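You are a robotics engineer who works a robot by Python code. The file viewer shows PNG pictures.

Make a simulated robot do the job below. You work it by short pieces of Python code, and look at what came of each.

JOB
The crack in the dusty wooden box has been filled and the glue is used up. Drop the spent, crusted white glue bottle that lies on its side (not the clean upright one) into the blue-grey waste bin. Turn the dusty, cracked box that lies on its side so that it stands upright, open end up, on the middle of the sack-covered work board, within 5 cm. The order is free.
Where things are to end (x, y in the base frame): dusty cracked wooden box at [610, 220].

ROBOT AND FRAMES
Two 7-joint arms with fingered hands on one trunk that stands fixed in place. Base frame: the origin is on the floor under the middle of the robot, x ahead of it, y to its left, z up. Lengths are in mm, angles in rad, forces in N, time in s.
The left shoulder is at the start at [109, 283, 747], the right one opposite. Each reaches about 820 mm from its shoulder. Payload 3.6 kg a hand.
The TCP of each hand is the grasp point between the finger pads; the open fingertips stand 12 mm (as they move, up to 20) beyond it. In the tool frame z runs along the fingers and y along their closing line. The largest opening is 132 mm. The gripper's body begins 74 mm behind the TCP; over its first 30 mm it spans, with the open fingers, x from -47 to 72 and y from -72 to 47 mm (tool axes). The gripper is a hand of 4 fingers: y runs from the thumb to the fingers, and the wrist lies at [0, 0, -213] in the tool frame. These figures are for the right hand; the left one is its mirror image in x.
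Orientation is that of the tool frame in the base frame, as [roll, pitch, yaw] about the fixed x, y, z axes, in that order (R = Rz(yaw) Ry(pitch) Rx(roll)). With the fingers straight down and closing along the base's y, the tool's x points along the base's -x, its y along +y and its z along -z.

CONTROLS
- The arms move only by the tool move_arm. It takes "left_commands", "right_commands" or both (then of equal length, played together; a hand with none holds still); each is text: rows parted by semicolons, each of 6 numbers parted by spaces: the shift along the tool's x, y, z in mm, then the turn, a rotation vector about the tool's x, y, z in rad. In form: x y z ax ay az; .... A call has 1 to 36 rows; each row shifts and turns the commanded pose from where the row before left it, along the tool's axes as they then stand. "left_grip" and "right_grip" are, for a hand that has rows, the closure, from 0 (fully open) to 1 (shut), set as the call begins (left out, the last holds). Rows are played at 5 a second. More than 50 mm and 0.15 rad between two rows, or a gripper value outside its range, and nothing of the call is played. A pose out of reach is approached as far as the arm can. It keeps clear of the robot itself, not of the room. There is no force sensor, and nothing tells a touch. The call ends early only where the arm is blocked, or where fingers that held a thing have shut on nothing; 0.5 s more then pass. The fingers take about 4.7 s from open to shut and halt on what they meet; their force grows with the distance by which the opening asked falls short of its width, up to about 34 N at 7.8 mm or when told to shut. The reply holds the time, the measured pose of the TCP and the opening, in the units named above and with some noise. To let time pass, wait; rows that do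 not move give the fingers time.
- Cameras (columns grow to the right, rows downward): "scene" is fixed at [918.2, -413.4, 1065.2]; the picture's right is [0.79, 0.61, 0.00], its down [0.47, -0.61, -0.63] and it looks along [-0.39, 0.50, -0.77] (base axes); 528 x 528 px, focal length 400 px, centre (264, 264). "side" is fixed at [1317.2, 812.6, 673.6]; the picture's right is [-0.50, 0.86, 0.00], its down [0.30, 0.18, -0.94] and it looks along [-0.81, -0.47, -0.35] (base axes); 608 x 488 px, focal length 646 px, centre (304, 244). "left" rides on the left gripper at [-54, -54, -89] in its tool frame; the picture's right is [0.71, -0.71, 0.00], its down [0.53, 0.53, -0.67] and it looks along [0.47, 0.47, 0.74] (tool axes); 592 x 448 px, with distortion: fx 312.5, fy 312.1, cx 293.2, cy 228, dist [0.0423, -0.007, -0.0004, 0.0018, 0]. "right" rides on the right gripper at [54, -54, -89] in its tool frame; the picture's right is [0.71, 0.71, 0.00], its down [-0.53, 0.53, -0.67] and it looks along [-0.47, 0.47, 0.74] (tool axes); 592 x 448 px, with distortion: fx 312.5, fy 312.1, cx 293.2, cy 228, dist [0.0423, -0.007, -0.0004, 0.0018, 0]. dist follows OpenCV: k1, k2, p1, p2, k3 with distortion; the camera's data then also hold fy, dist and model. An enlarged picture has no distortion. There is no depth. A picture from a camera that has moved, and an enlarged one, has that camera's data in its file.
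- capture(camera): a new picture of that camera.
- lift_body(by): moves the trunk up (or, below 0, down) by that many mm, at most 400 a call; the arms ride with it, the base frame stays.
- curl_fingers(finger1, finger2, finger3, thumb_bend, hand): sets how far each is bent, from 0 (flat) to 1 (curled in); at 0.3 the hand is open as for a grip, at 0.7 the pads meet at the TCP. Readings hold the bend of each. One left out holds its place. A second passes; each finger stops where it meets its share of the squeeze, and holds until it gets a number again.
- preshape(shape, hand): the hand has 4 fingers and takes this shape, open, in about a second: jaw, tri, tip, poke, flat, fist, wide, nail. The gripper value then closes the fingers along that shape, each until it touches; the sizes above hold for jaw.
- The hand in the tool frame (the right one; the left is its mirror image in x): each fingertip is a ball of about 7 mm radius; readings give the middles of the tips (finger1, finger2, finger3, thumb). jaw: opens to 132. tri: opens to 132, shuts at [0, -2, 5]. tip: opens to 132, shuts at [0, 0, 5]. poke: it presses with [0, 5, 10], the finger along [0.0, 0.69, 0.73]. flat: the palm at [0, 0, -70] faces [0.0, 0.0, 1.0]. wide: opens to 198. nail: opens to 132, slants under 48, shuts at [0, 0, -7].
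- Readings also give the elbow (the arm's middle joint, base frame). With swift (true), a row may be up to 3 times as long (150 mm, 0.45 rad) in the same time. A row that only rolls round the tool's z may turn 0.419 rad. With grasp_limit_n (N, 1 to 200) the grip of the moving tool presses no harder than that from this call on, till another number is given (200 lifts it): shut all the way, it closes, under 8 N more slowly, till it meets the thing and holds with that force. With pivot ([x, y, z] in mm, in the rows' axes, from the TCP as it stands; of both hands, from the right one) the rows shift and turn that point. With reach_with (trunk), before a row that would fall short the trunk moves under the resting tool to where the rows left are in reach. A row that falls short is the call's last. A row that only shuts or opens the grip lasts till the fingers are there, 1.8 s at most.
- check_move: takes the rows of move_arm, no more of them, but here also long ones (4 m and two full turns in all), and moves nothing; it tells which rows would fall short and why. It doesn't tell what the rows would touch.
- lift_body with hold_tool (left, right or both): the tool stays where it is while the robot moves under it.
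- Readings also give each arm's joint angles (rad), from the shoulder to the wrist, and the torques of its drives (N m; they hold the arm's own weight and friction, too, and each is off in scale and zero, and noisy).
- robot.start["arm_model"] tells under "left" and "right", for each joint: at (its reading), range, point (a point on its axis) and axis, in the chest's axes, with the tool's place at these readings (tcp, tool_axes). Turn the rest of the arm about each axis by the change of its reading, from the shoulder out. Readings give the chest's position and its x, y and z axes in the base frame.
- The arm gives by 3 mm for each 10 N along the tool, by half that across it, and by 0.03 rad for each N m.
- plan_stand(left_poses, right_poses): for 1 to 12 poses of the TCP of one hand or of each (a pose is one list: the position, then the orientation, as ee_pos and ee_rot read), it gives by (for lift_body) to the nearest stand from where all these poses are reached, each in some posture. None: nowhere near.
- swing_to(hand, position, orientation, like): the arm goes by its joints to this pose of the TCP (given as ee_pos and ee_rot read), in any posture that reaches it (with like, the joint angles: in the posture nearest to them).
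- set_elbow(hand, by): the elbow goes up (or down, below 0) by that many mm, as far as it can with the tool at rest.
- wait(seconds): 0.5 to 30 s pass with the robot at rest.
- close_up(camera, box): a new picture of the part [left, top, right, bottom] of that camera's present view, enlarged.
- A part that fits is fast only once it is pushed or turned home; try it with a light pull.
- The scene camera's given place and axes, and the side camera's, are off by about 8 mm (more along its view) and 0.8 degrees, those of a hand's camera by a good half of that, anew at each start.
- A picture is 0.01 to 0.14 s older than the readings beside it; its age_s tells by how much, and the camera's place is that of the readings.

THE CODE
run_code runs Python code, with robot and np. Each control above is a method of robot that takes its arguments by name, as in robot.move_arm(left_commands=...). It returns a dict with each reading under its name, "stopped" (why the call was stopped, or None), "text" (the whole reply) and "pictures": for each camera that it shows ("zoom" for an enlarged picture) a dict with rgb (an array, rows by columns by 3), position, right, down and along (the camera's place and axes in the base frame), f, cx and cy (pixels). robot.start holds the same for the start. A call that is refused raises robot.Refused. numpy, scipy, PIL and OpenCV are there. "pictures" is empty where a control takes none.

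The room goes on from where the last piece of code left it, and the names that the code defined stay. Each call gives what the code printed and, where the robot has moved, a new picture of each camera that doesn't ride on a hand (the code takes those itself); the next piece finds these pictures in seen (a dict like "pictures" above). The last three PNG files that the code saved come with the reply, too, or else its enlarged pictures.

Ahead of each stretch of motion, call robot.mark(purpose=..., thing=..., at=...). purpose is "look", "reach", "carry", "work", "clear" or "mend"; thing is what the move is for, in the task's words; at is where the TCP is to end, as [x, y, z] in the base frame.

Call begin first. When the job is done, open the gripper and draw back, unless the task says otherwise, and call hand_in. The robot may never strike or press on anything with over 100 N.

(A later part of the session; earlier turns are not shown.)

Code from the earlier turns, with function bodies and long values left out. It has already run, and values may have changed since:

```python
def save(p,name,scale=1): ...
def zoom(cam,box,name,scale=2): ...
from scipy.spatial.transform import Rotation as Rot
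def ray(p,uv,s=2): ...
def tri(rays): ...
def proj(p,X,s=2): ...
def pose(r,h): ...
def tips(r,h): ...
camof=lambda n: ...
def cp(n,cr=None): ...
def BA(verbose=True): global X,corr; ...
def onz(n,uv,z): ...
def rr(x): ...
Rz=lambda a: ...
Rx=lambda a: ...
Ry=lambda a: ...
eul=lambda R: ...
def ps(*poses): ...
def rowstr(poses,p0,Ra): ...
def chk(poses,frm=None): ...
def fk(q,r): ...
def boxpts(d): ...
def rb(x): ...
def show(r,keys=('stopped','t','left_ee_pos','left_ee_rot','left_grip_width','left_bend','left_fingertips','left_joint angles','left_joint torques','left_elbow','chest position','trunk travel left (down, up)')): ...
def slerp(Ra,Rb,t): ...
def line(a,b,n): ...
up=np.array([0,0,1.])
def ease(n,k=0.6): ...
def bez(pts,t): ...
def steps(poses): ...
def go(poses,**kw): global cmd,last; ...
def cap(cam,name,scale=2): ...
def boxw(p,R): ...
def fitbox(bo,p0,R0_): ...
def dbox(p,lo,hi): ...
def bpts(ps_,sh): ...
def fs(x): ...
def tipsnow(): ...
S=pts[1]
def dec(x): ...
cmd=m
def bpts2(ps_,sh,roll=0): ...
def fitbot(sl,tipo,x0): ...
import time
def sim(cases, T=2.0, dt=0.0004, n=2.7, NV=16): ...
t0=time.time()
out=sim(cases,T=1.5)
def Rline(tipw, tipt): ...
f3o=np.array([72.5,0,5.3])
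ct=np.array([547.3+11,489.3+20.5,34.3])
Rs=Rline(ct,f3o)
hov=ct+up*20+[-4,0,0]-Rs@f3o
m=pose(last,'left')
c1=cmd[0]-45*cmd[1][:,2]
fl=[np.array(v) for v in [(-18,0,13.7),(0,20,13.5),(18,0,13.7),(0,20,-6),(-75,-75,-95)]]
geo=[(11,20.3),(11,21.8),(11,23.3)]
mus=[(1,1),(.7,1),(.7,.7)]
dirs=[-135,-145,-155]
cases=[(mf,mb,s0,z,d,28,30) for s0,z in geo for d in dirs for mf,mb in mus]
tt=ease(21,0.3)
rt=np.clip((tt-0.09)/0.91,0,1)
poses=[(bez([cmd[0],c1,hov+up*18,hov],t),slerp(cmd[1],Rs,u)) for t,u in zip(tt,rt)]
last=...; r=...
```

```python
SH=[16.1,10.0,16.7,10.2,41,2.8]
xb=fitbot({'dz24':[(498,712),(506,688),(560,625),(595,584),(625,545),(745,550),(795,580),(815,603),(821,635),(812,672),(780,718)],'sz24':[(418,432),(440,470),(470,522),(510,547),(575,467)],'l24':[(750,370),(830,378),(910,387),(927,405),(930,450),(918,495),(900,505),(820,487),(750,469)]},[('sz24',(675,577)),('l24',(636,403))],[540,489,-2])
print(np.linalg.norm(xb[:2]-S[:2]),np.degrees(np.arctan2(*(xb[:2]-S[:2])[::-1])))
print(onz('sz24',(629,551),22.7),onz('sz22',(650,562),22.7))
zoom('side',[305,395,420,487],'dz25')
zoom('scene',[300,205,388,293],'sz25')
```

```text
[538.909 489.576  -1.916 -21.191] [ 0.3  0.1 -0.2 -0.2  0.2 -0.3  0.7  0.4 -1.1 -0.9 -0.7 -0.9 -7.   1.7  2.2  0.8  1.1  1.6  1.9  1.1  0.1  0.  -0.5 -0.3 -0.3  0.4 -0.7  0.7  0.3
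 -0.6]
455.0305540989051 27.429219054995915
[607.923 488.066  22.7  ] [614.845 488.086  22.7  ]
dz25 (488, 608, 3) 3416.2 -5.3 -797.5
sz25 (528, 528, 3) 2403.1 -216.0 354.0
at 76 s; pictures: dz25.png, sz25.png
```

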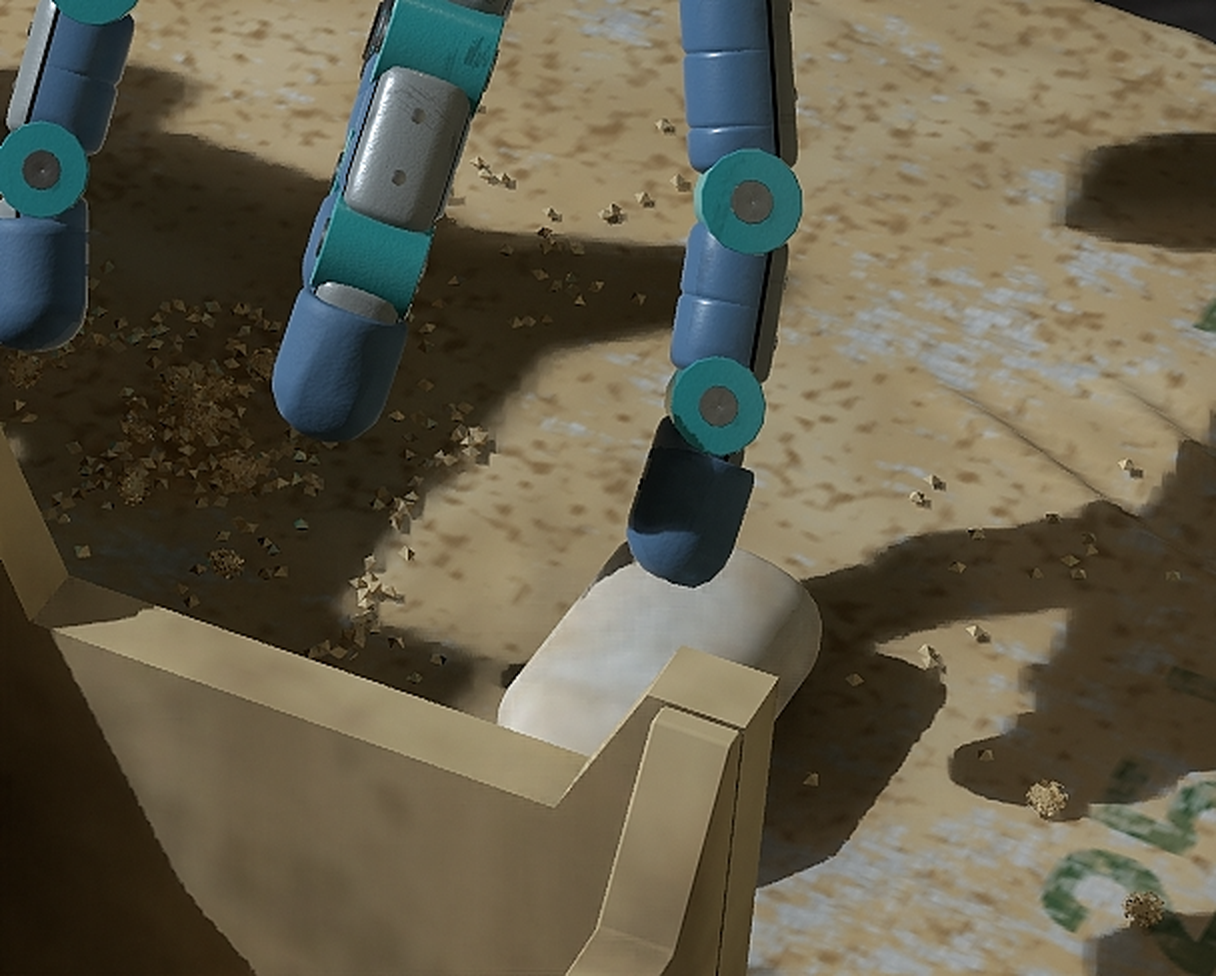

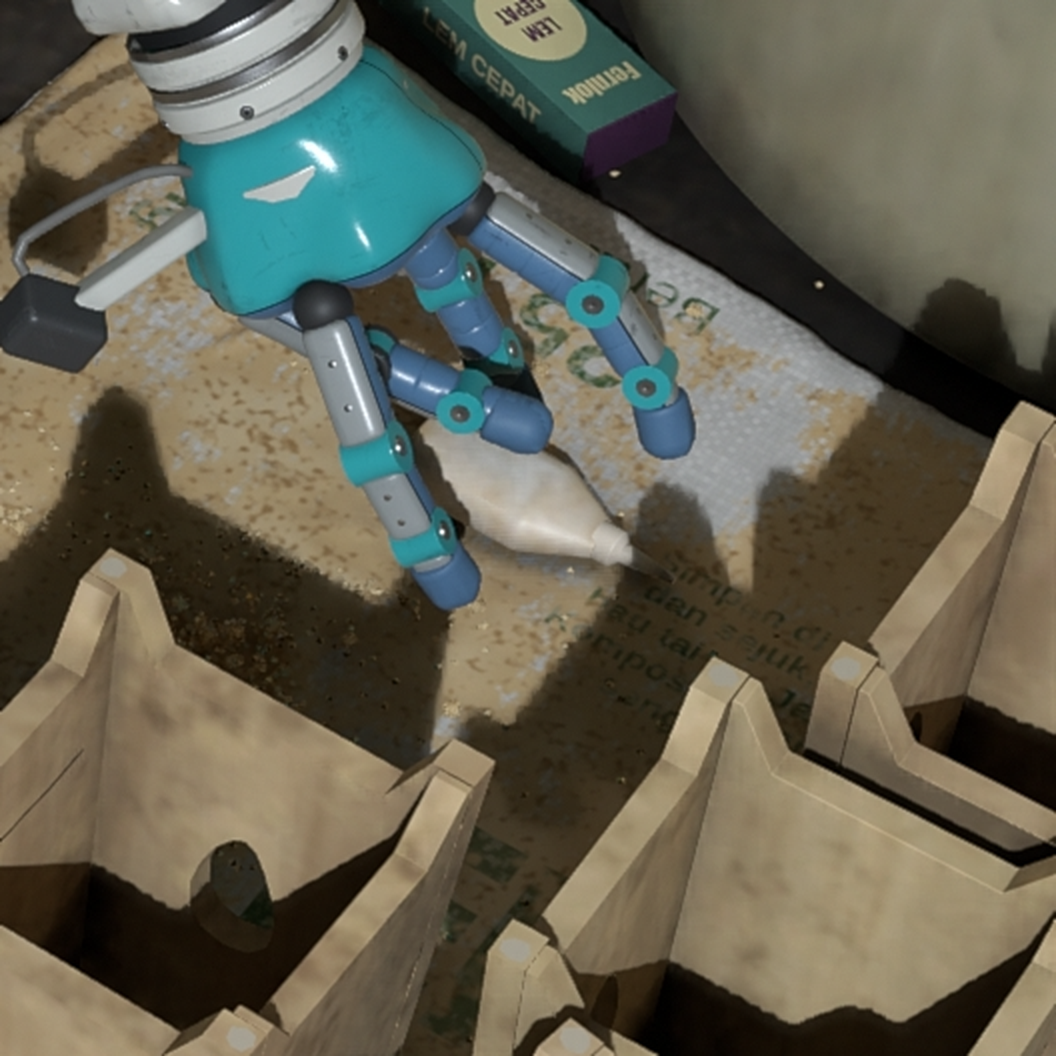

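```python
ct=np.array([553.5,513.5,33.3])
tg=ct+up*12-Rs@f3o+np.array([0,1.5,1.5])
go([(cmd[0]+(tg-cmd[0])*t,Rs) for t in (0.1,0.25,0.45,0.7,0.9,1)])
print(np.array(tips(last,'left')))
cap('left','l26')
zoom('side',[305,395,420,487],'dz26')
zoom('scene',[300,205,388,293],'sz26')
```

```text
err [ 1.4 -3.3 -0.9] [-0.004  0.005 -0.006]
stopped None
t 77.8
left_ee_pos [572.8, 445.0, 68.6]
left_ee_rot [2.506, 0.262, 1.874]
left_grip_width 54.1
left_bend [0.35, 0.35, 0.3, 0.83]
left_fingertips [[-64.5, 0.5, 5.6], [-0.1, 65.1, 5.5], [73.7, -1.0, 5.6], [0.2, 22.3, -7.2]]
left_joint angles [0.86, 0.686, -1.037, 0.597, 1.103, 0.044, 0.644]
left_joint torques [8.04, 7.67, 2.66, -0.02, -0.03, 0.34, 0.23]
left_elbow [271.9, 424.9, 473.9]
chest position [100.2, -0.2, 722.0]
trunk travel left (down, up) [0.0, 676.0]
[[595.284 385.615  81.24 ]
 [623.296 469.984 101.679]
 [554.345 512.429  44.585]
 [584.318 453.971  86.931]]
dz26 (488, 608, 3) 3416.2 -5.3 -797.5
sz26 (528, 528, 3) 2403.1 -216.0 354.0
at 78 s; pictures: scene, side, l26.png, dz26.png, sz26.png
```

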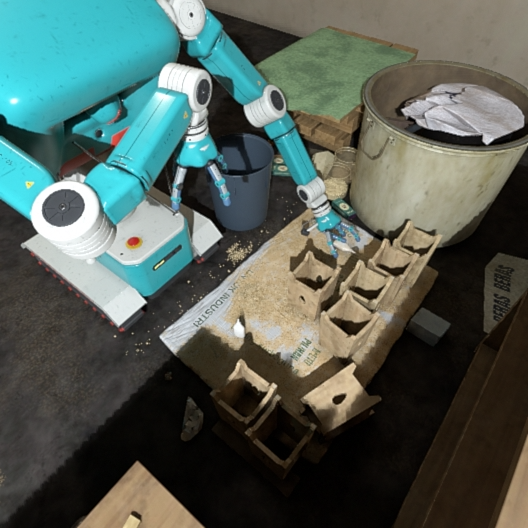

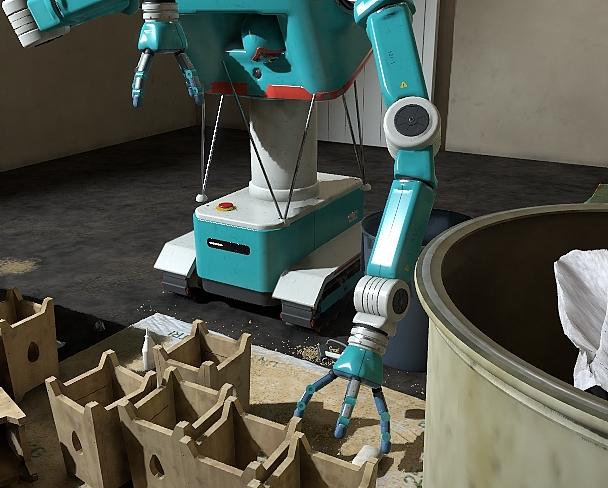

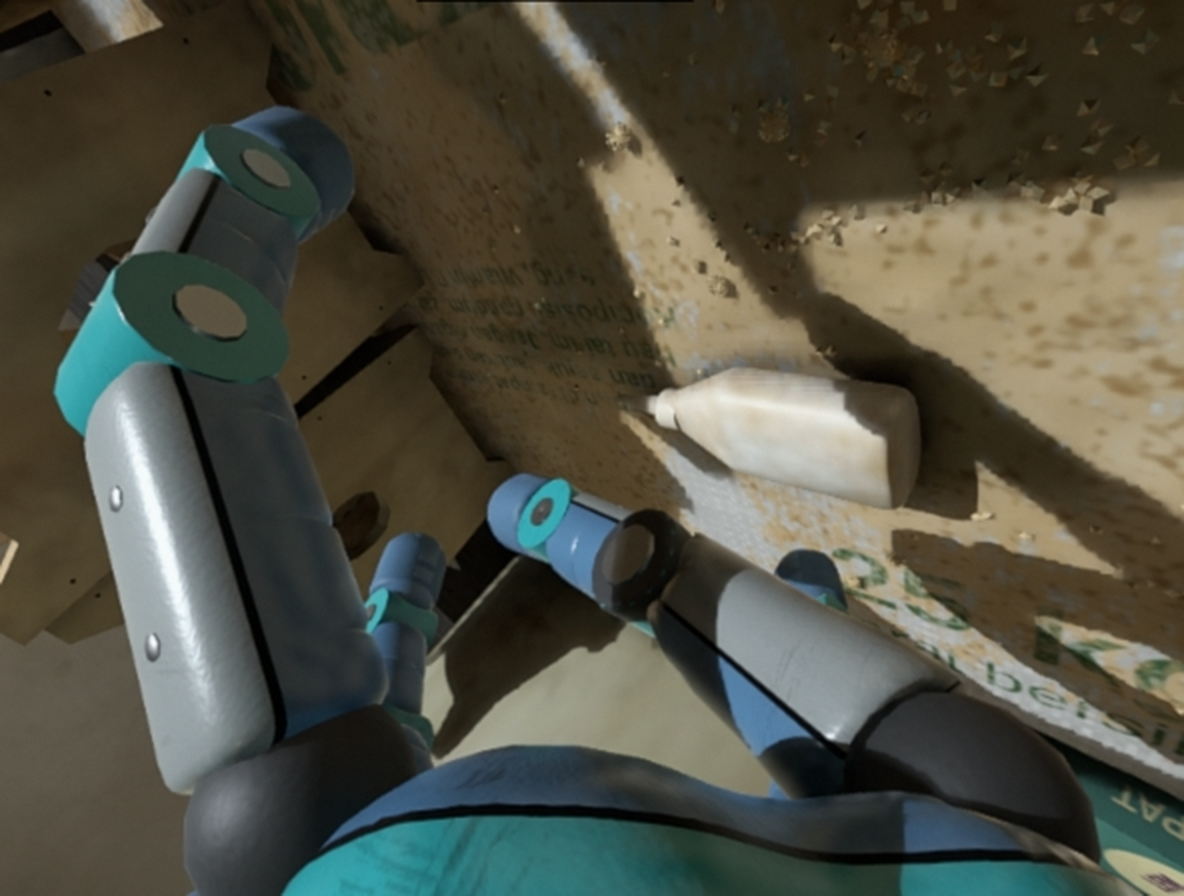

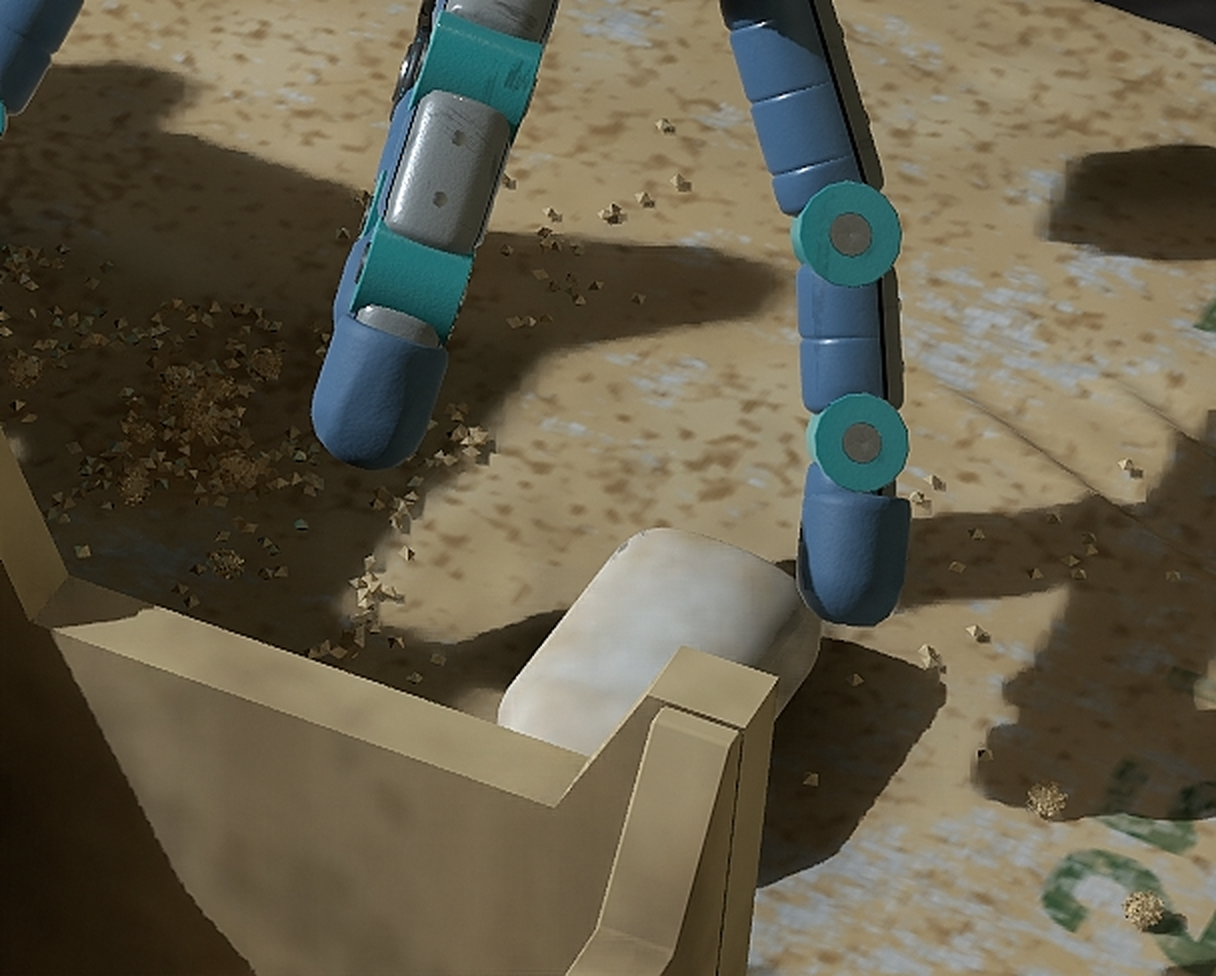

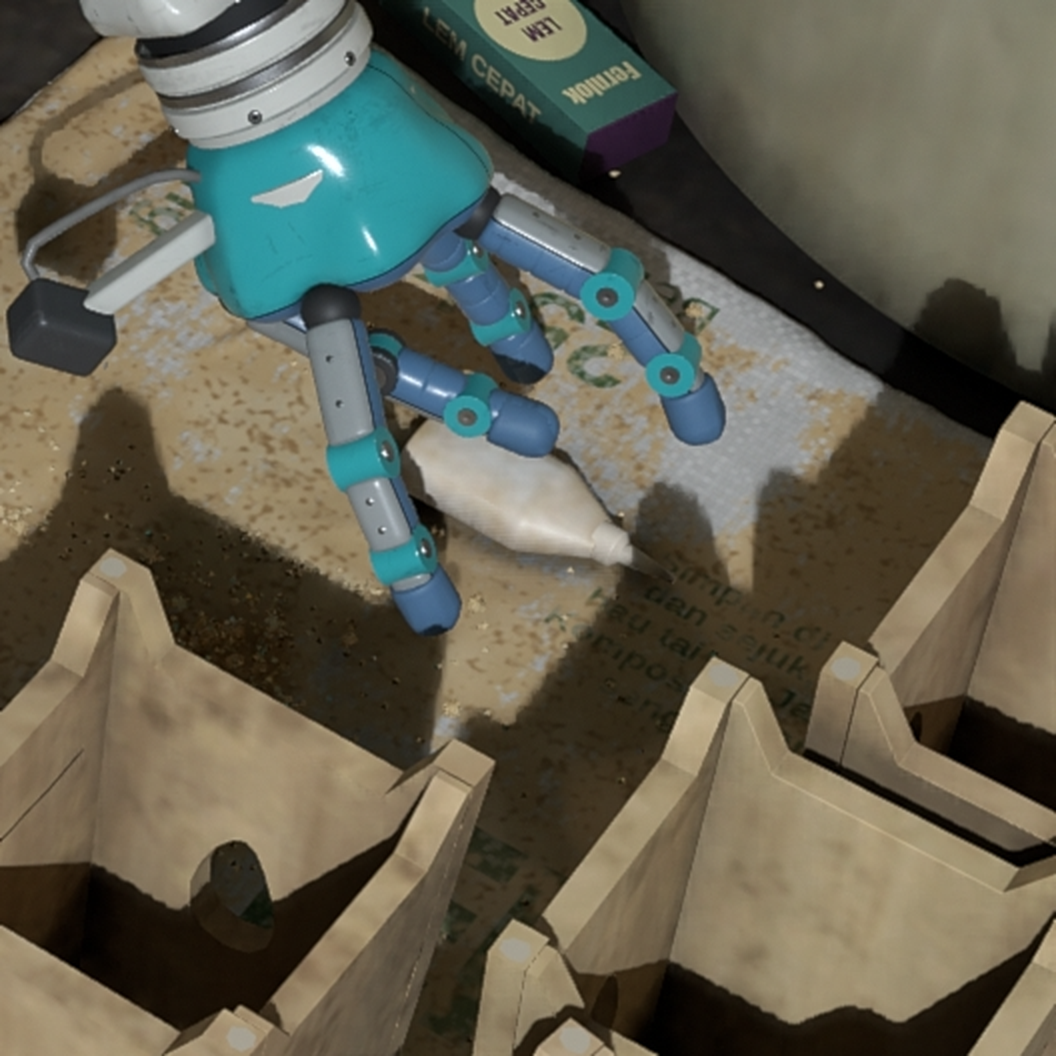

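```python
xb=fitbot({'dz26':[(498,712),(506,688),(560,621),(600,567),(625,541),(655,528),(690,532),(740,549),(785,572),(821,635),(812,672),(780,718)],'sz26':[(404,447),(425,422),(420,500),(470,527),(510,548),(575,467)],'l26':[(738,367),(820,377),(900,386),(917,405),(921,450),(908,495),(890,508),(810,489),(735,469)]},[('sz26',(675,577)),('l26',(621,402))],[540,489,-2])
w,e=tri([ray(cp('dz26'),(851,582)),ray(cp('sz26'),(529,358))]);print(w,e,tips(last,'left')[2])
geo=[(14,18.5),(14,20),(14,21.5)];mus=[(1,1),(.7,1),(.7,.7)];dirs=[-130,-142,-154]
cases=[(mf,mb,s0,z,d,28,30) for s0,z in geo for d in dirs for mf,mb in mus]
for c_,o_,o2 in zip(cases,sim(cases,T=1.5,n=2,NV=8),sim(cases,T=1.5,n=2,NV=12)): print(c_,o_.round(1),o2.round(1))
```

```text
[538.638 488.138  -0.61   -0.763] [-0.3 -0.3 -0.2  0.2 -0.2 -0.8 -0.6 -0.6 -0.7 -0.3  0.6  0.5  0.4  0.2  0.4  0.2 -0.2 -0.6  0.4  0.5  0.7  0.6  0.6  0.2 -0.6 -0.9 -0.9  0.2 -0.2
  0.7  0.4 -0. ]
[554.695 514.584  46.758] [0.4, 0.4] [554.345 512.429  44.585]
(1, 1, 14, 18.5, -130, 28, 30) [443.6  13.1  14.7  13.7   5.5] [443.9  17.9   9.6  14.5   3.8]
(0.7, 1, 14, 18.5, -130, 28, 30) [443.8  13.2  14.5  13.5   5.3] [444.8  20.8   8.7  14.3   2.5]
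(0.7, 0.7, 14, 18.5, -130, 28, 30) [449.8  41.3   2.4  16.4   0.2] [450.6  38.5   8.2  15.2   0.2]
(1, 1, 14, 18.5, -142, 28, 30) [441.1  20.4   9.9  14.3   2.9] [441.5  23.2   5.9  15.    1.6]
(0.7, 1, 14, 18.5, -142, 28, 30) [441.8  20.1  10.3  13.5   2.8] [443.2  26.6   7.4  14.4   0.9]
(0.7, 0.7, 14, 18.5, -142, 28, 30) [450.   33.4   8.    9.6   0.2] [452.8  30.9   9.4   6.3   0.3]
(1, 1, 14, 18.5, -154, 28, 30) [442.2  33.2   2.4  14.9   0.4] [443.1  32.3   5.6  14.3   0.5]
(0.7, 1, 14, 18.5, -154, 28, 30) [445.6  29.6   7.3  10.3   0.7] [452.4  24.    9.5   2.    0.4]
(0.7, 0.7, 14, 18.5, -154, 28, 30) [451.7  25.9  11.6   2.8   0.2] [455.1  21.4   9.5  -1.7   0.2]
(1, 1, 14, 20, -130, 28, 30) [453.8  34.6  14.4  14.5  10.5] [452.5   4.9  23.9   4.   10.5]
(0.7, 1, 14, 20, -130, 28, 30) [453.3   0.8  31.3   3.1  10.5] [453.7   6.   22.2   2.6  10.5]
(0.7, 0.7, 14, 20, -130, 28, 30) [445.6  32.7   2.4  16.5   0.7] [449.8  42.4   0.7  16.9   0.2]
(1, 1, 14, 20, -142, 28, 30) [441.6  20.5  13.2  13.5   3.8] [441.   22.1   6.3  14.8   2.1]
(0.7, 1, 14, 20, -142, 28, 30) [442.8  19.9  13.3  12.1   2.9] [442.   21.6   7.5  13.6   2.2]
(0.7, 0.7, 14, 20, -142, 28, 30) [444.6  32.4   6.1  14.    0.3] [449.7  32.5   9.5   9.5   0.4]
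(1, 1, 14, 20, -154, 28, 30) [443.3  36.2   9.4  14.3   2.1] [442.1  34.9   0.9  15.8   0.4]
(0.7, 1, 14, 20, -154, 28, 30) [445.1  35.   11.3  12.    1.6] [445.1  30.4   9.   11.1   1.2]
(0.7, 0.7, 14, 20, -154, 28, 30) [448.1  27.5  13.5   6.5   0.3] [454.   22.4   9.5  -0.6   0.3]
(1, 1, 14, 21.5, -130, 28, 30) [640.9 -91.1 -11.1  91.4  11.1] [452.7   1.6  44.6   3.9  11.2]
(0.7, 1, 14, 21.5, -130, 28, 30) [662.1 -14.5  89.6 -60.6  10.5] [668.2 -64.2 171.5 -23.1  10.5]
(0.7, 0.7, 14, 21.5, -130, 28, 30) [443.2  15.1  13.1  13.6   2.6] [448.6  41.1   0.3  16.1   0.3]
(1, 1, 14, 21.5, -142, 28, 30) [454.5  11.7  36.6   2.8  10.6] [441.   21.9   7.1  14.1   2.4]
(0.7, 1, 14, 21.5, -142, 28, 30) [443.7  24.5  15.1  12.    2.6] [442.7  21.5   9.7  12.5   3.5]
(0.7, 0.7, 14, 21.5, -142, 28, 30) [441.6  20.6  12.   13.    1.4] [448.   34.5  -1.9  10.6   0.2]
(1, 1, 14, 21.5, -154, 28, 30) [445.7  43.1  12.2  13.3   2.4] [441.5  34.7   0.5  15.1   0.5]
(0.7, 1, 14, 21.5, -154, 28, 30) [445.4  31.1  14.3   9.9   0.4] [445.1  38.2   3.9  12.4   1.7]
(0.7, 0.7, 14, 21.5, -154, 28, 30) [450.3  24.6  14.3   3.    0.1] [450.8  26.5  -4.2   3.1   0.2]
at 78 s; pictures: none, as the robot has not moved
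```

```python
a0=cmd[0].copy()
r=go([(a0+np.array(d),Rs) for d in [(-1,0,-5),(-2.2,0,-11),(-3,-0.3,-14.3)]])
f=tips(last,'left')[2];print('tip',f)
a0=cmd[0].copy();dz=np.clip(30.3-f[2],-1.5,1.5)
if not r['stopped'] and abs(f[2]-30.3)<2.5:
    go([(a0+np.array(d),Rs) for d in [(-0.5,-2.5,dz),(-3.8,-5.2,dz),(-7.5,-8.2,dz)]])
    print('tip',tips(last,'left')[2])
cap('left','l27')
zoom('side',[305,395,420,487],'dz27')
zoom('scene',[300,205,388,293],'sz27')
```

```text
err [ 1.2 -3.1 -0.5] [-0.004  0.005 -0.007]
stopped None
t 78.8
left_ee_pos [569.6, 444.9, 54.7]
left_ee_rot [2.506, 0.262, 1.873]
left_grip_width 54.1
left_bend [0.35, 0.35, 0.3, 0.83]
left_fingertips [[-64.5, 0.5, 5.6], [-0.1, 65.1, 5.5], [73.7, -1.0, 5.6], [0.2, 22.3, -7.2]]
left_joint angles [0.963, 0.602, -1.447, 0.368, 1.066, 0.199, 1.042]
left_joint torques [8.92, 6.98, 1.57, -2.05, -0.05, 0.4, 0.26]
left_elbow [292.6, 392.7, 467.4]
chest position [100.2, -0.2, 722.0]
trunk travel left (down, up) [0.0, 676.0]
tip [551.212 512.348  30.685]
err [-0.6 -2.8 -0.5] [-0.003  0.007 -0.008]
stopped None
t 79.8
left_ee_pos [560.3, 437.0, 54.4]
left_ee_rot [2.508, 0.261, 1.873]
left_grip_width 54.1
left_bend [0.35, 0.35, 0.3, 0.83]
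left_fingertips [[-64.5, 0.5, 5.6], [-0.1, 65.1, 5.5], [73.7, -1.0, 5.6], [0.2, 22.3, -7.2]]
left_joint angles [0.871, 0.641, -1.122, 0.524, 1.133, 0.101, 0.674]
left_joint torques [8.77, 7.41, 1.86, -0.62, -0.03, 0.52, 0.33]
left_elbow [273.9, 409.7, 463.6]
chest position [100.2, -0.2, 722.0]
trunk travel left (down, up) [0.0, 676.0]
tip [541.896 504.466  30.45 ]
dz27 (488, 608, 3) 3416.2 -5.3 -797.5
sz27 (528, 528, 3) 2403.1 -216.0 354.0
at 80 s; pictures: scene, side, l27.png, dz27.png, sz27.png
```

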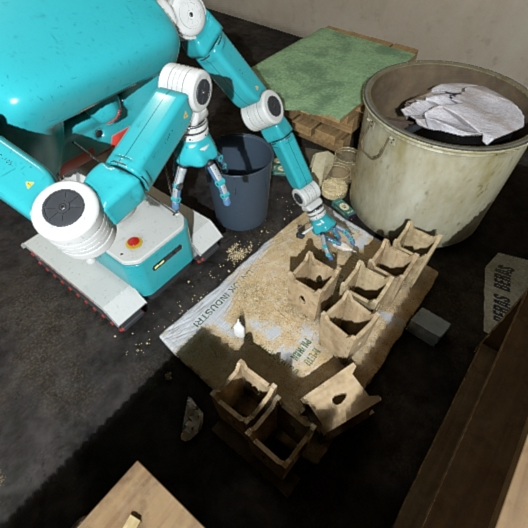

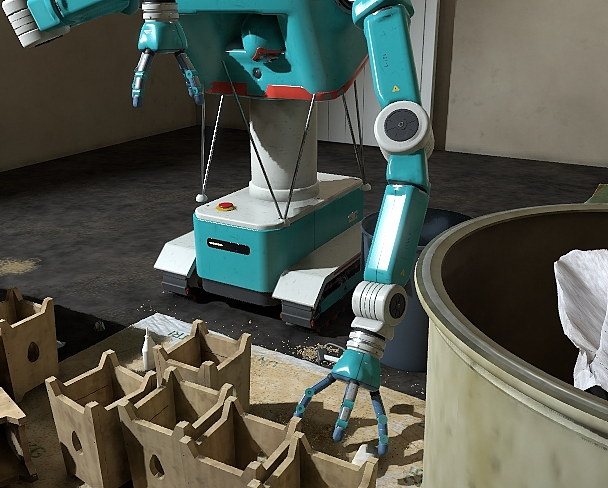

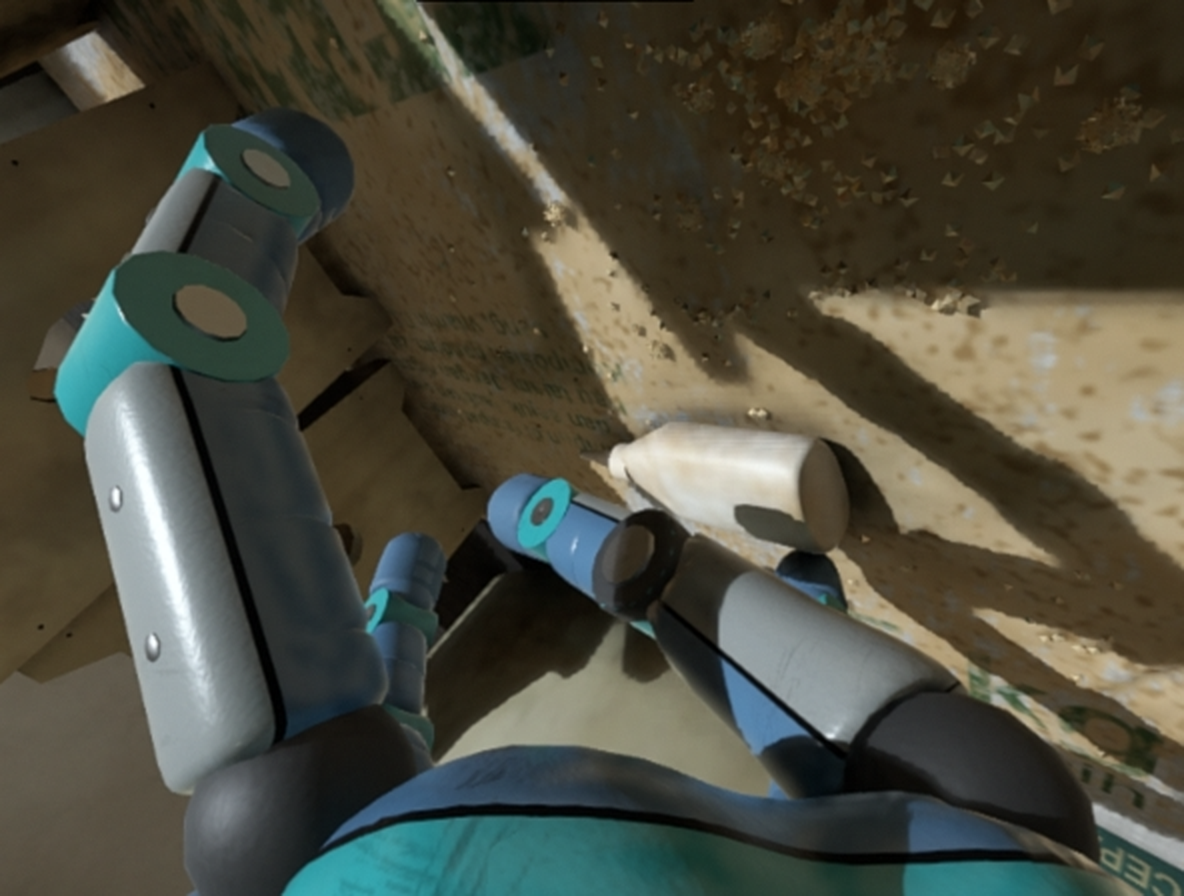

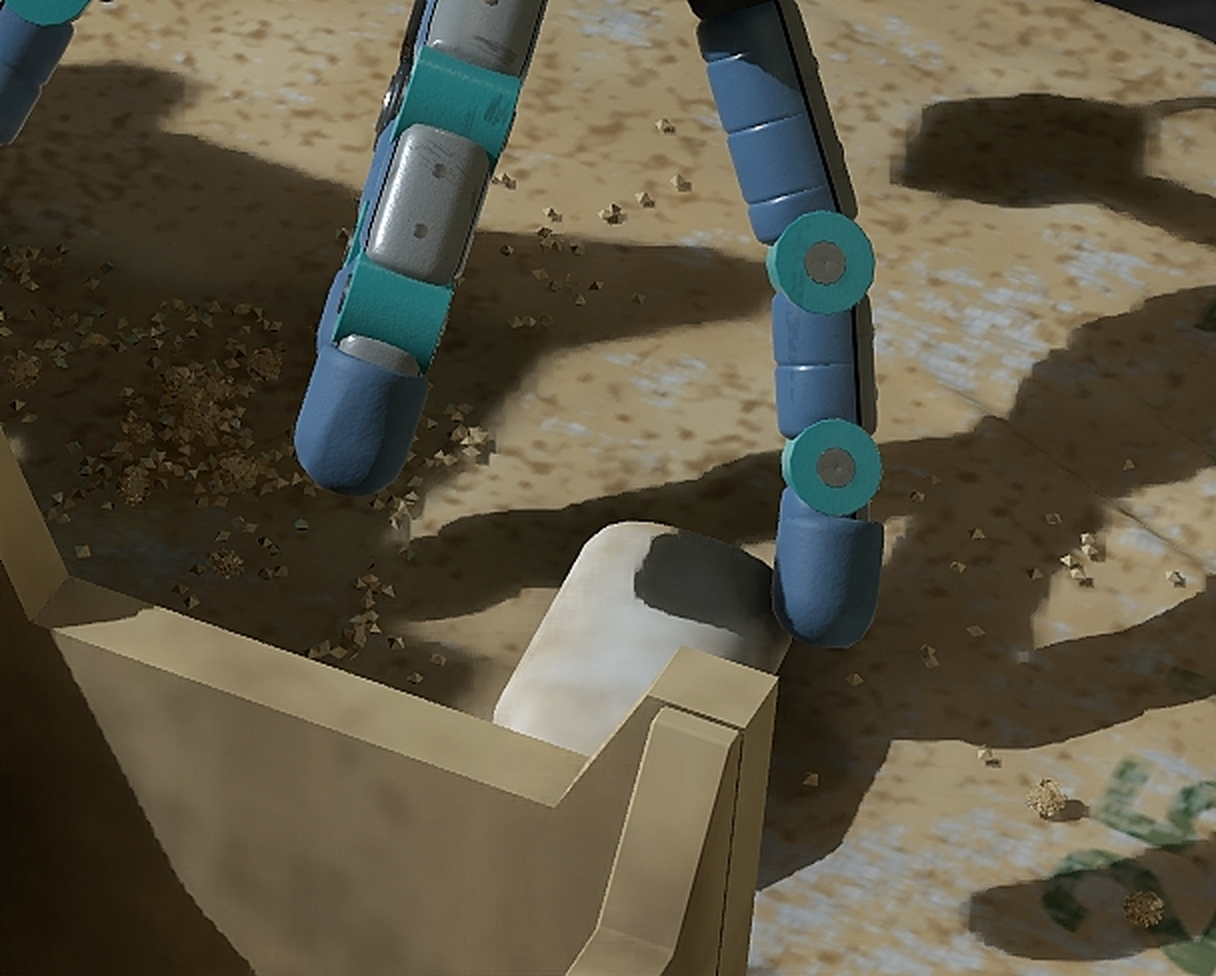

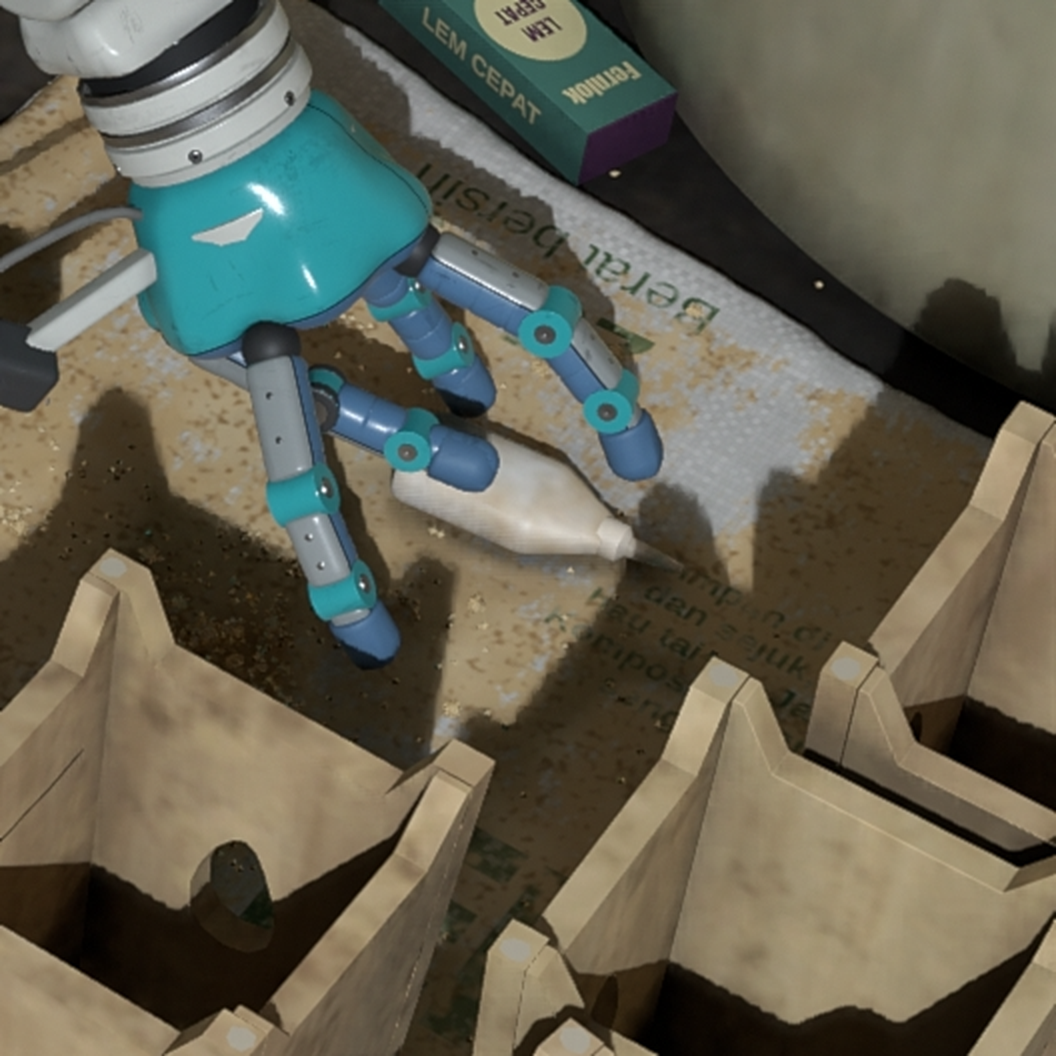

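```python
xb=fitbot({'dz27':[(494,715),(499,697),(540,622),(580,552),(602,530),(635,521),(680,528),(735,548),(765,565),(783,655)],'sz27':[(391,485),(398,501),(460,529),(515,552),(505,438),(570,466)],'l27':[(668,422),(740,427),(818,437),(838,462),(849,505),(842,537),(825,551),(760,543)]},[('sz27',(682,568)),('l27',(584,454))],[540,483,6])
print(np.linalg.norm(xb[:2]-S[:2]),np.degrees(np.arctan2(*(xb[:2]-S[:2])[::-1])))
w,e=tri([ray(cp('dz27'),(826,604)),ray(cp('sz27'),(471,392))]);f=tips(last,'left')[2];print(w,e,f)
for v in (w,f): print(Rz(xb[2]).T@(v-[xb[0],xb[1],22.7]))
```

```text
[538.955 483.124   5.77   -1.906] [-0.9 -0.7 -0.2  0.  -0.9 -0.6 -0.3 -0.6 -0.7  0.1  0.4  0.3  0.4 -0.1 -0.8 -0.5  0.4  0.6  0.6  0.6  0.4  0.1 -0.6 -0.4  0.2 -0.1  1.2  1.  -0.1]
452.13543971566327 26.70084881783743
[542.617 506.173  31.448] [0.3, 0.3] [541.896 504.466  30.45 ]
[ 5.961 22.564  8.748]
[ 5.072 20.938  7.75 ]
at 80 s; pictures: none, as the robot has not moved
```

```python
a0=cmd[0].copy()
go([(a0+np.array(d),Rs) for d in [(-0.7,-4,-0.7),(-1.3,-9.5,-1.2),(-1.3,-13.8,-1.5)]])
print('tip',tips(last,'left')[2])
cap('left','l28')
zoom('side',[305,395,420,487],'dz28')
zoom('scene',[300,205,388,293],'sz28')
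```

```text
err [ 0.5 -2.4 -2.2] [-0.004  0.008 -0.007]
stopped None
t 81.4
left_ee_pos [560.1, 423.6, 51.2]
left_ee_rot [2.509, 0.261, 1.874]
left_grip_width 54.1
left_bend [0.35, 0.35, 0.3, 0.83]
left_fingertips [[-64.5, 0.5, 5.6], [-0.1, 65.1, 5.5], [73.7, -1.0, 5.6], [0.2, 22.3, -7.2]]
left_joint angles [0.815, 0.599, -0.883, 0.56, 1.103, 0.031, 0.48]
left_joint torques [8.43, 6.41, 2.24, 0.02, -0.09, 0.41, 0.26]
left_elbow [260.3, 405.0, 456.3]
chest position [100.2, -0.2, 722.0]
trunk travel left (down, up) [0.0, 676.0]
tip [541.624 491.046  27.247]
dz28 (488, 608, 3) 3416.2 -5.3 -797.5
sz28 (528, 528, 3) 2403.1 -216.0 354.0
at 83 s; pictures: scene, side, l28.png, dz28.png, sz28.png
```

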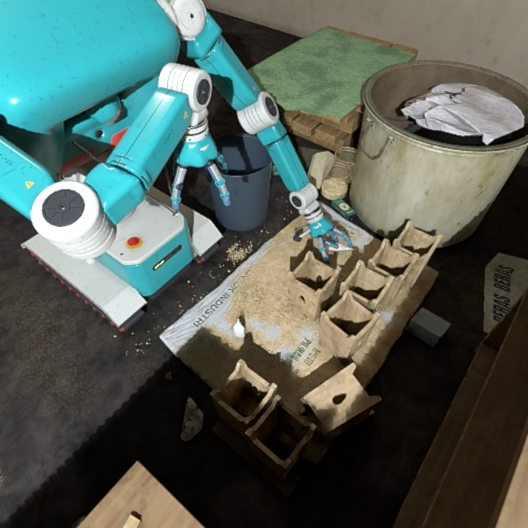

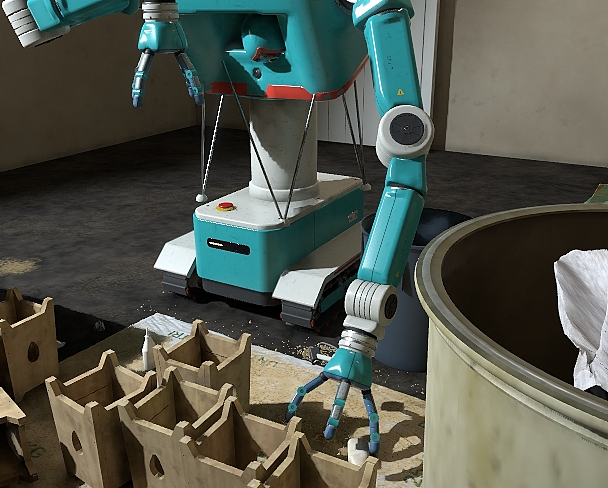

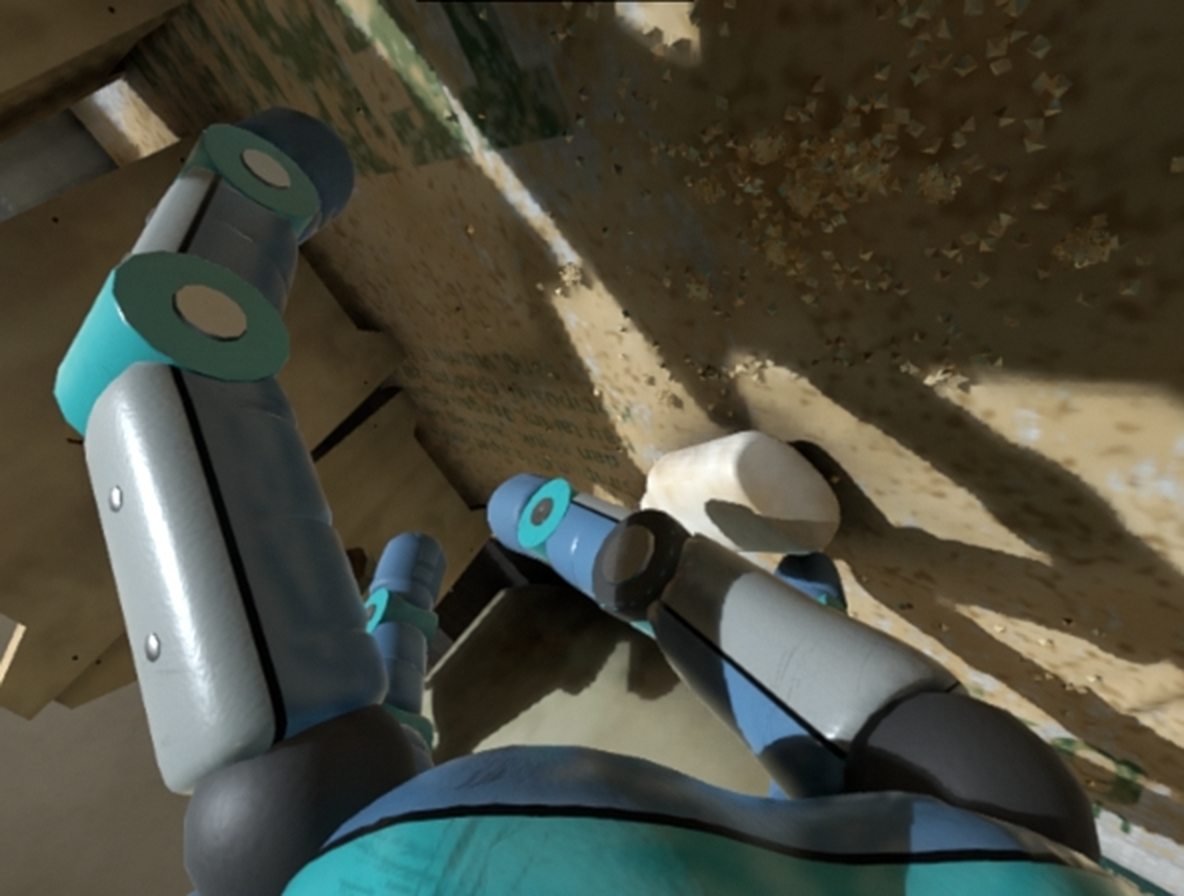

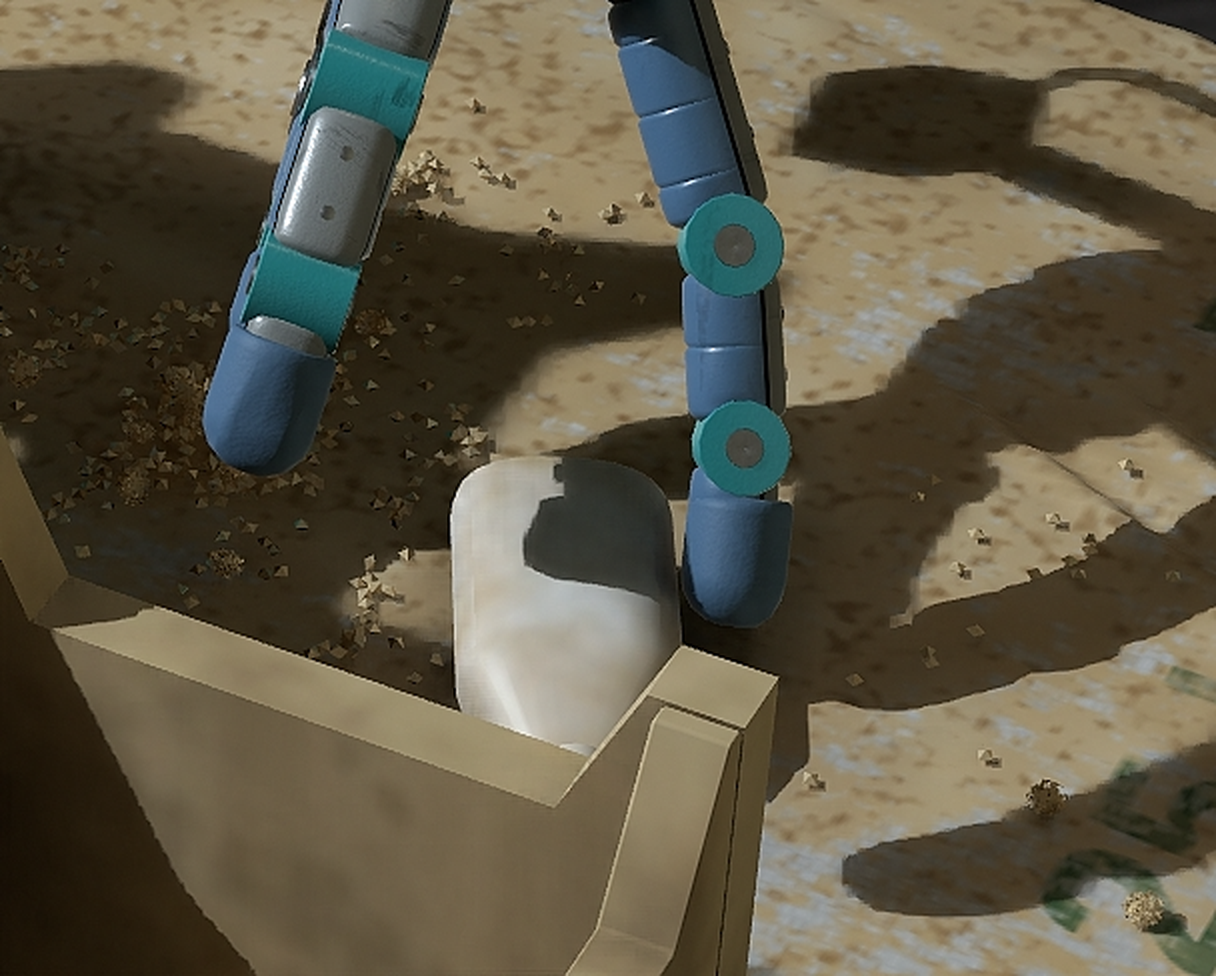

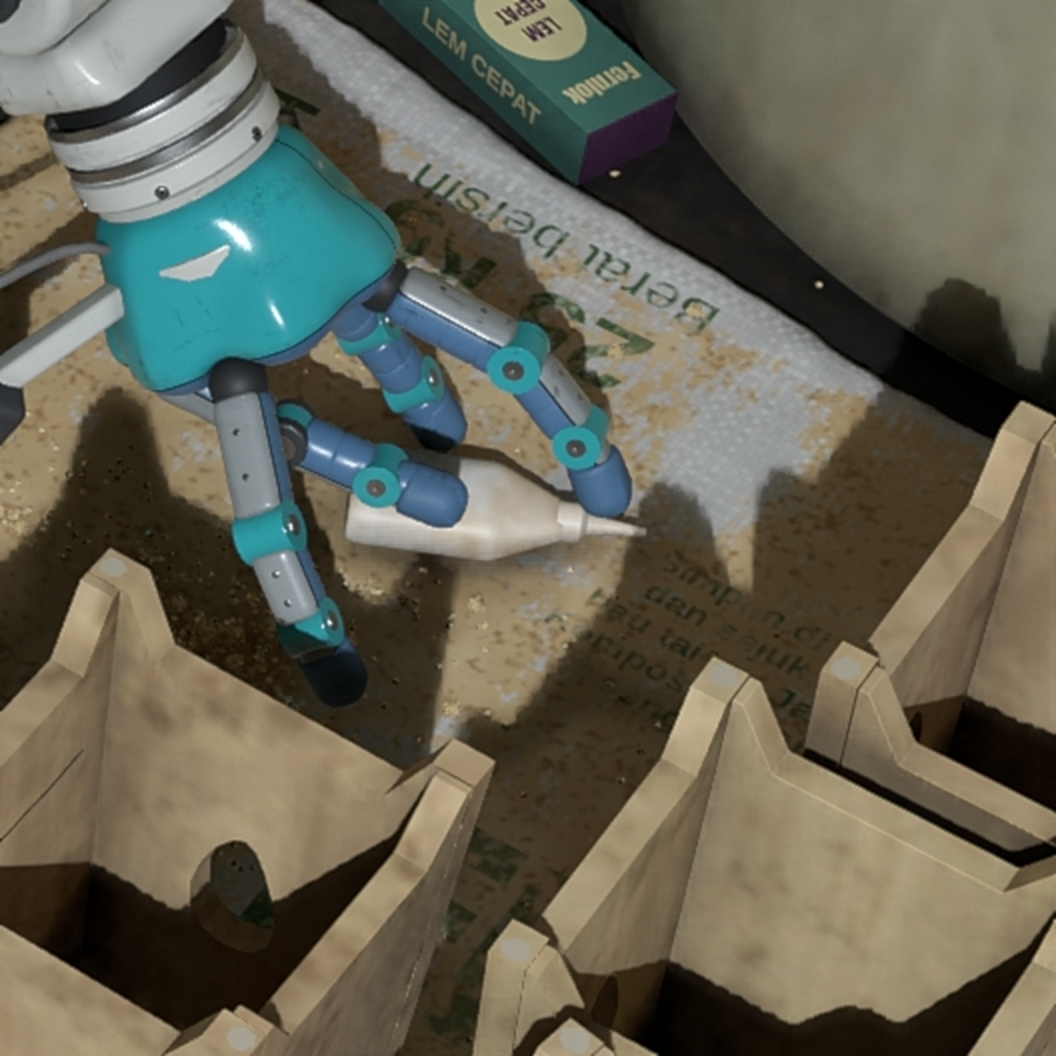

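```python
xb=fitbot({'dz28':[(450,520),(460,485),(490,463),(550,456),(620,463),(660,487),(674,525),(680,620),(454,620),(457,690)],'sz28':[(346,510),(346,540),(420,553),(480,560),(495,461)]},[('sz28',(644,531))],[535,465,28])
print(np.linalg.norm(xb[:2]-S[:2]),np.degrees(np.arctan2(*(xb[:2]-S[:2])[::-1])))
cap('left','l29')
zoom('side',[305,395,420,487],'dz29')
zoom('scene',[300,205,388,293],'sz29')
```

```text
[532.284 458.883  27.183  -2.932] [ 0.4 -0.6 -0.9 -0.5 -0.4 -0.6  0.4 -0.  -0.2 -0.6  0.9  0.1  0.5 -0.  -0.8  0.4  0.2 -0.1]
435.6833772771013 24.24634632410344
dz29 (488, 608, 3) 3416.2 -5.3 -797.5
sz29 (528, 528, 3) 2403.1 -216.0 354.0
at 83 s; pictures: l29.png, dz29.png, sz29.png
```

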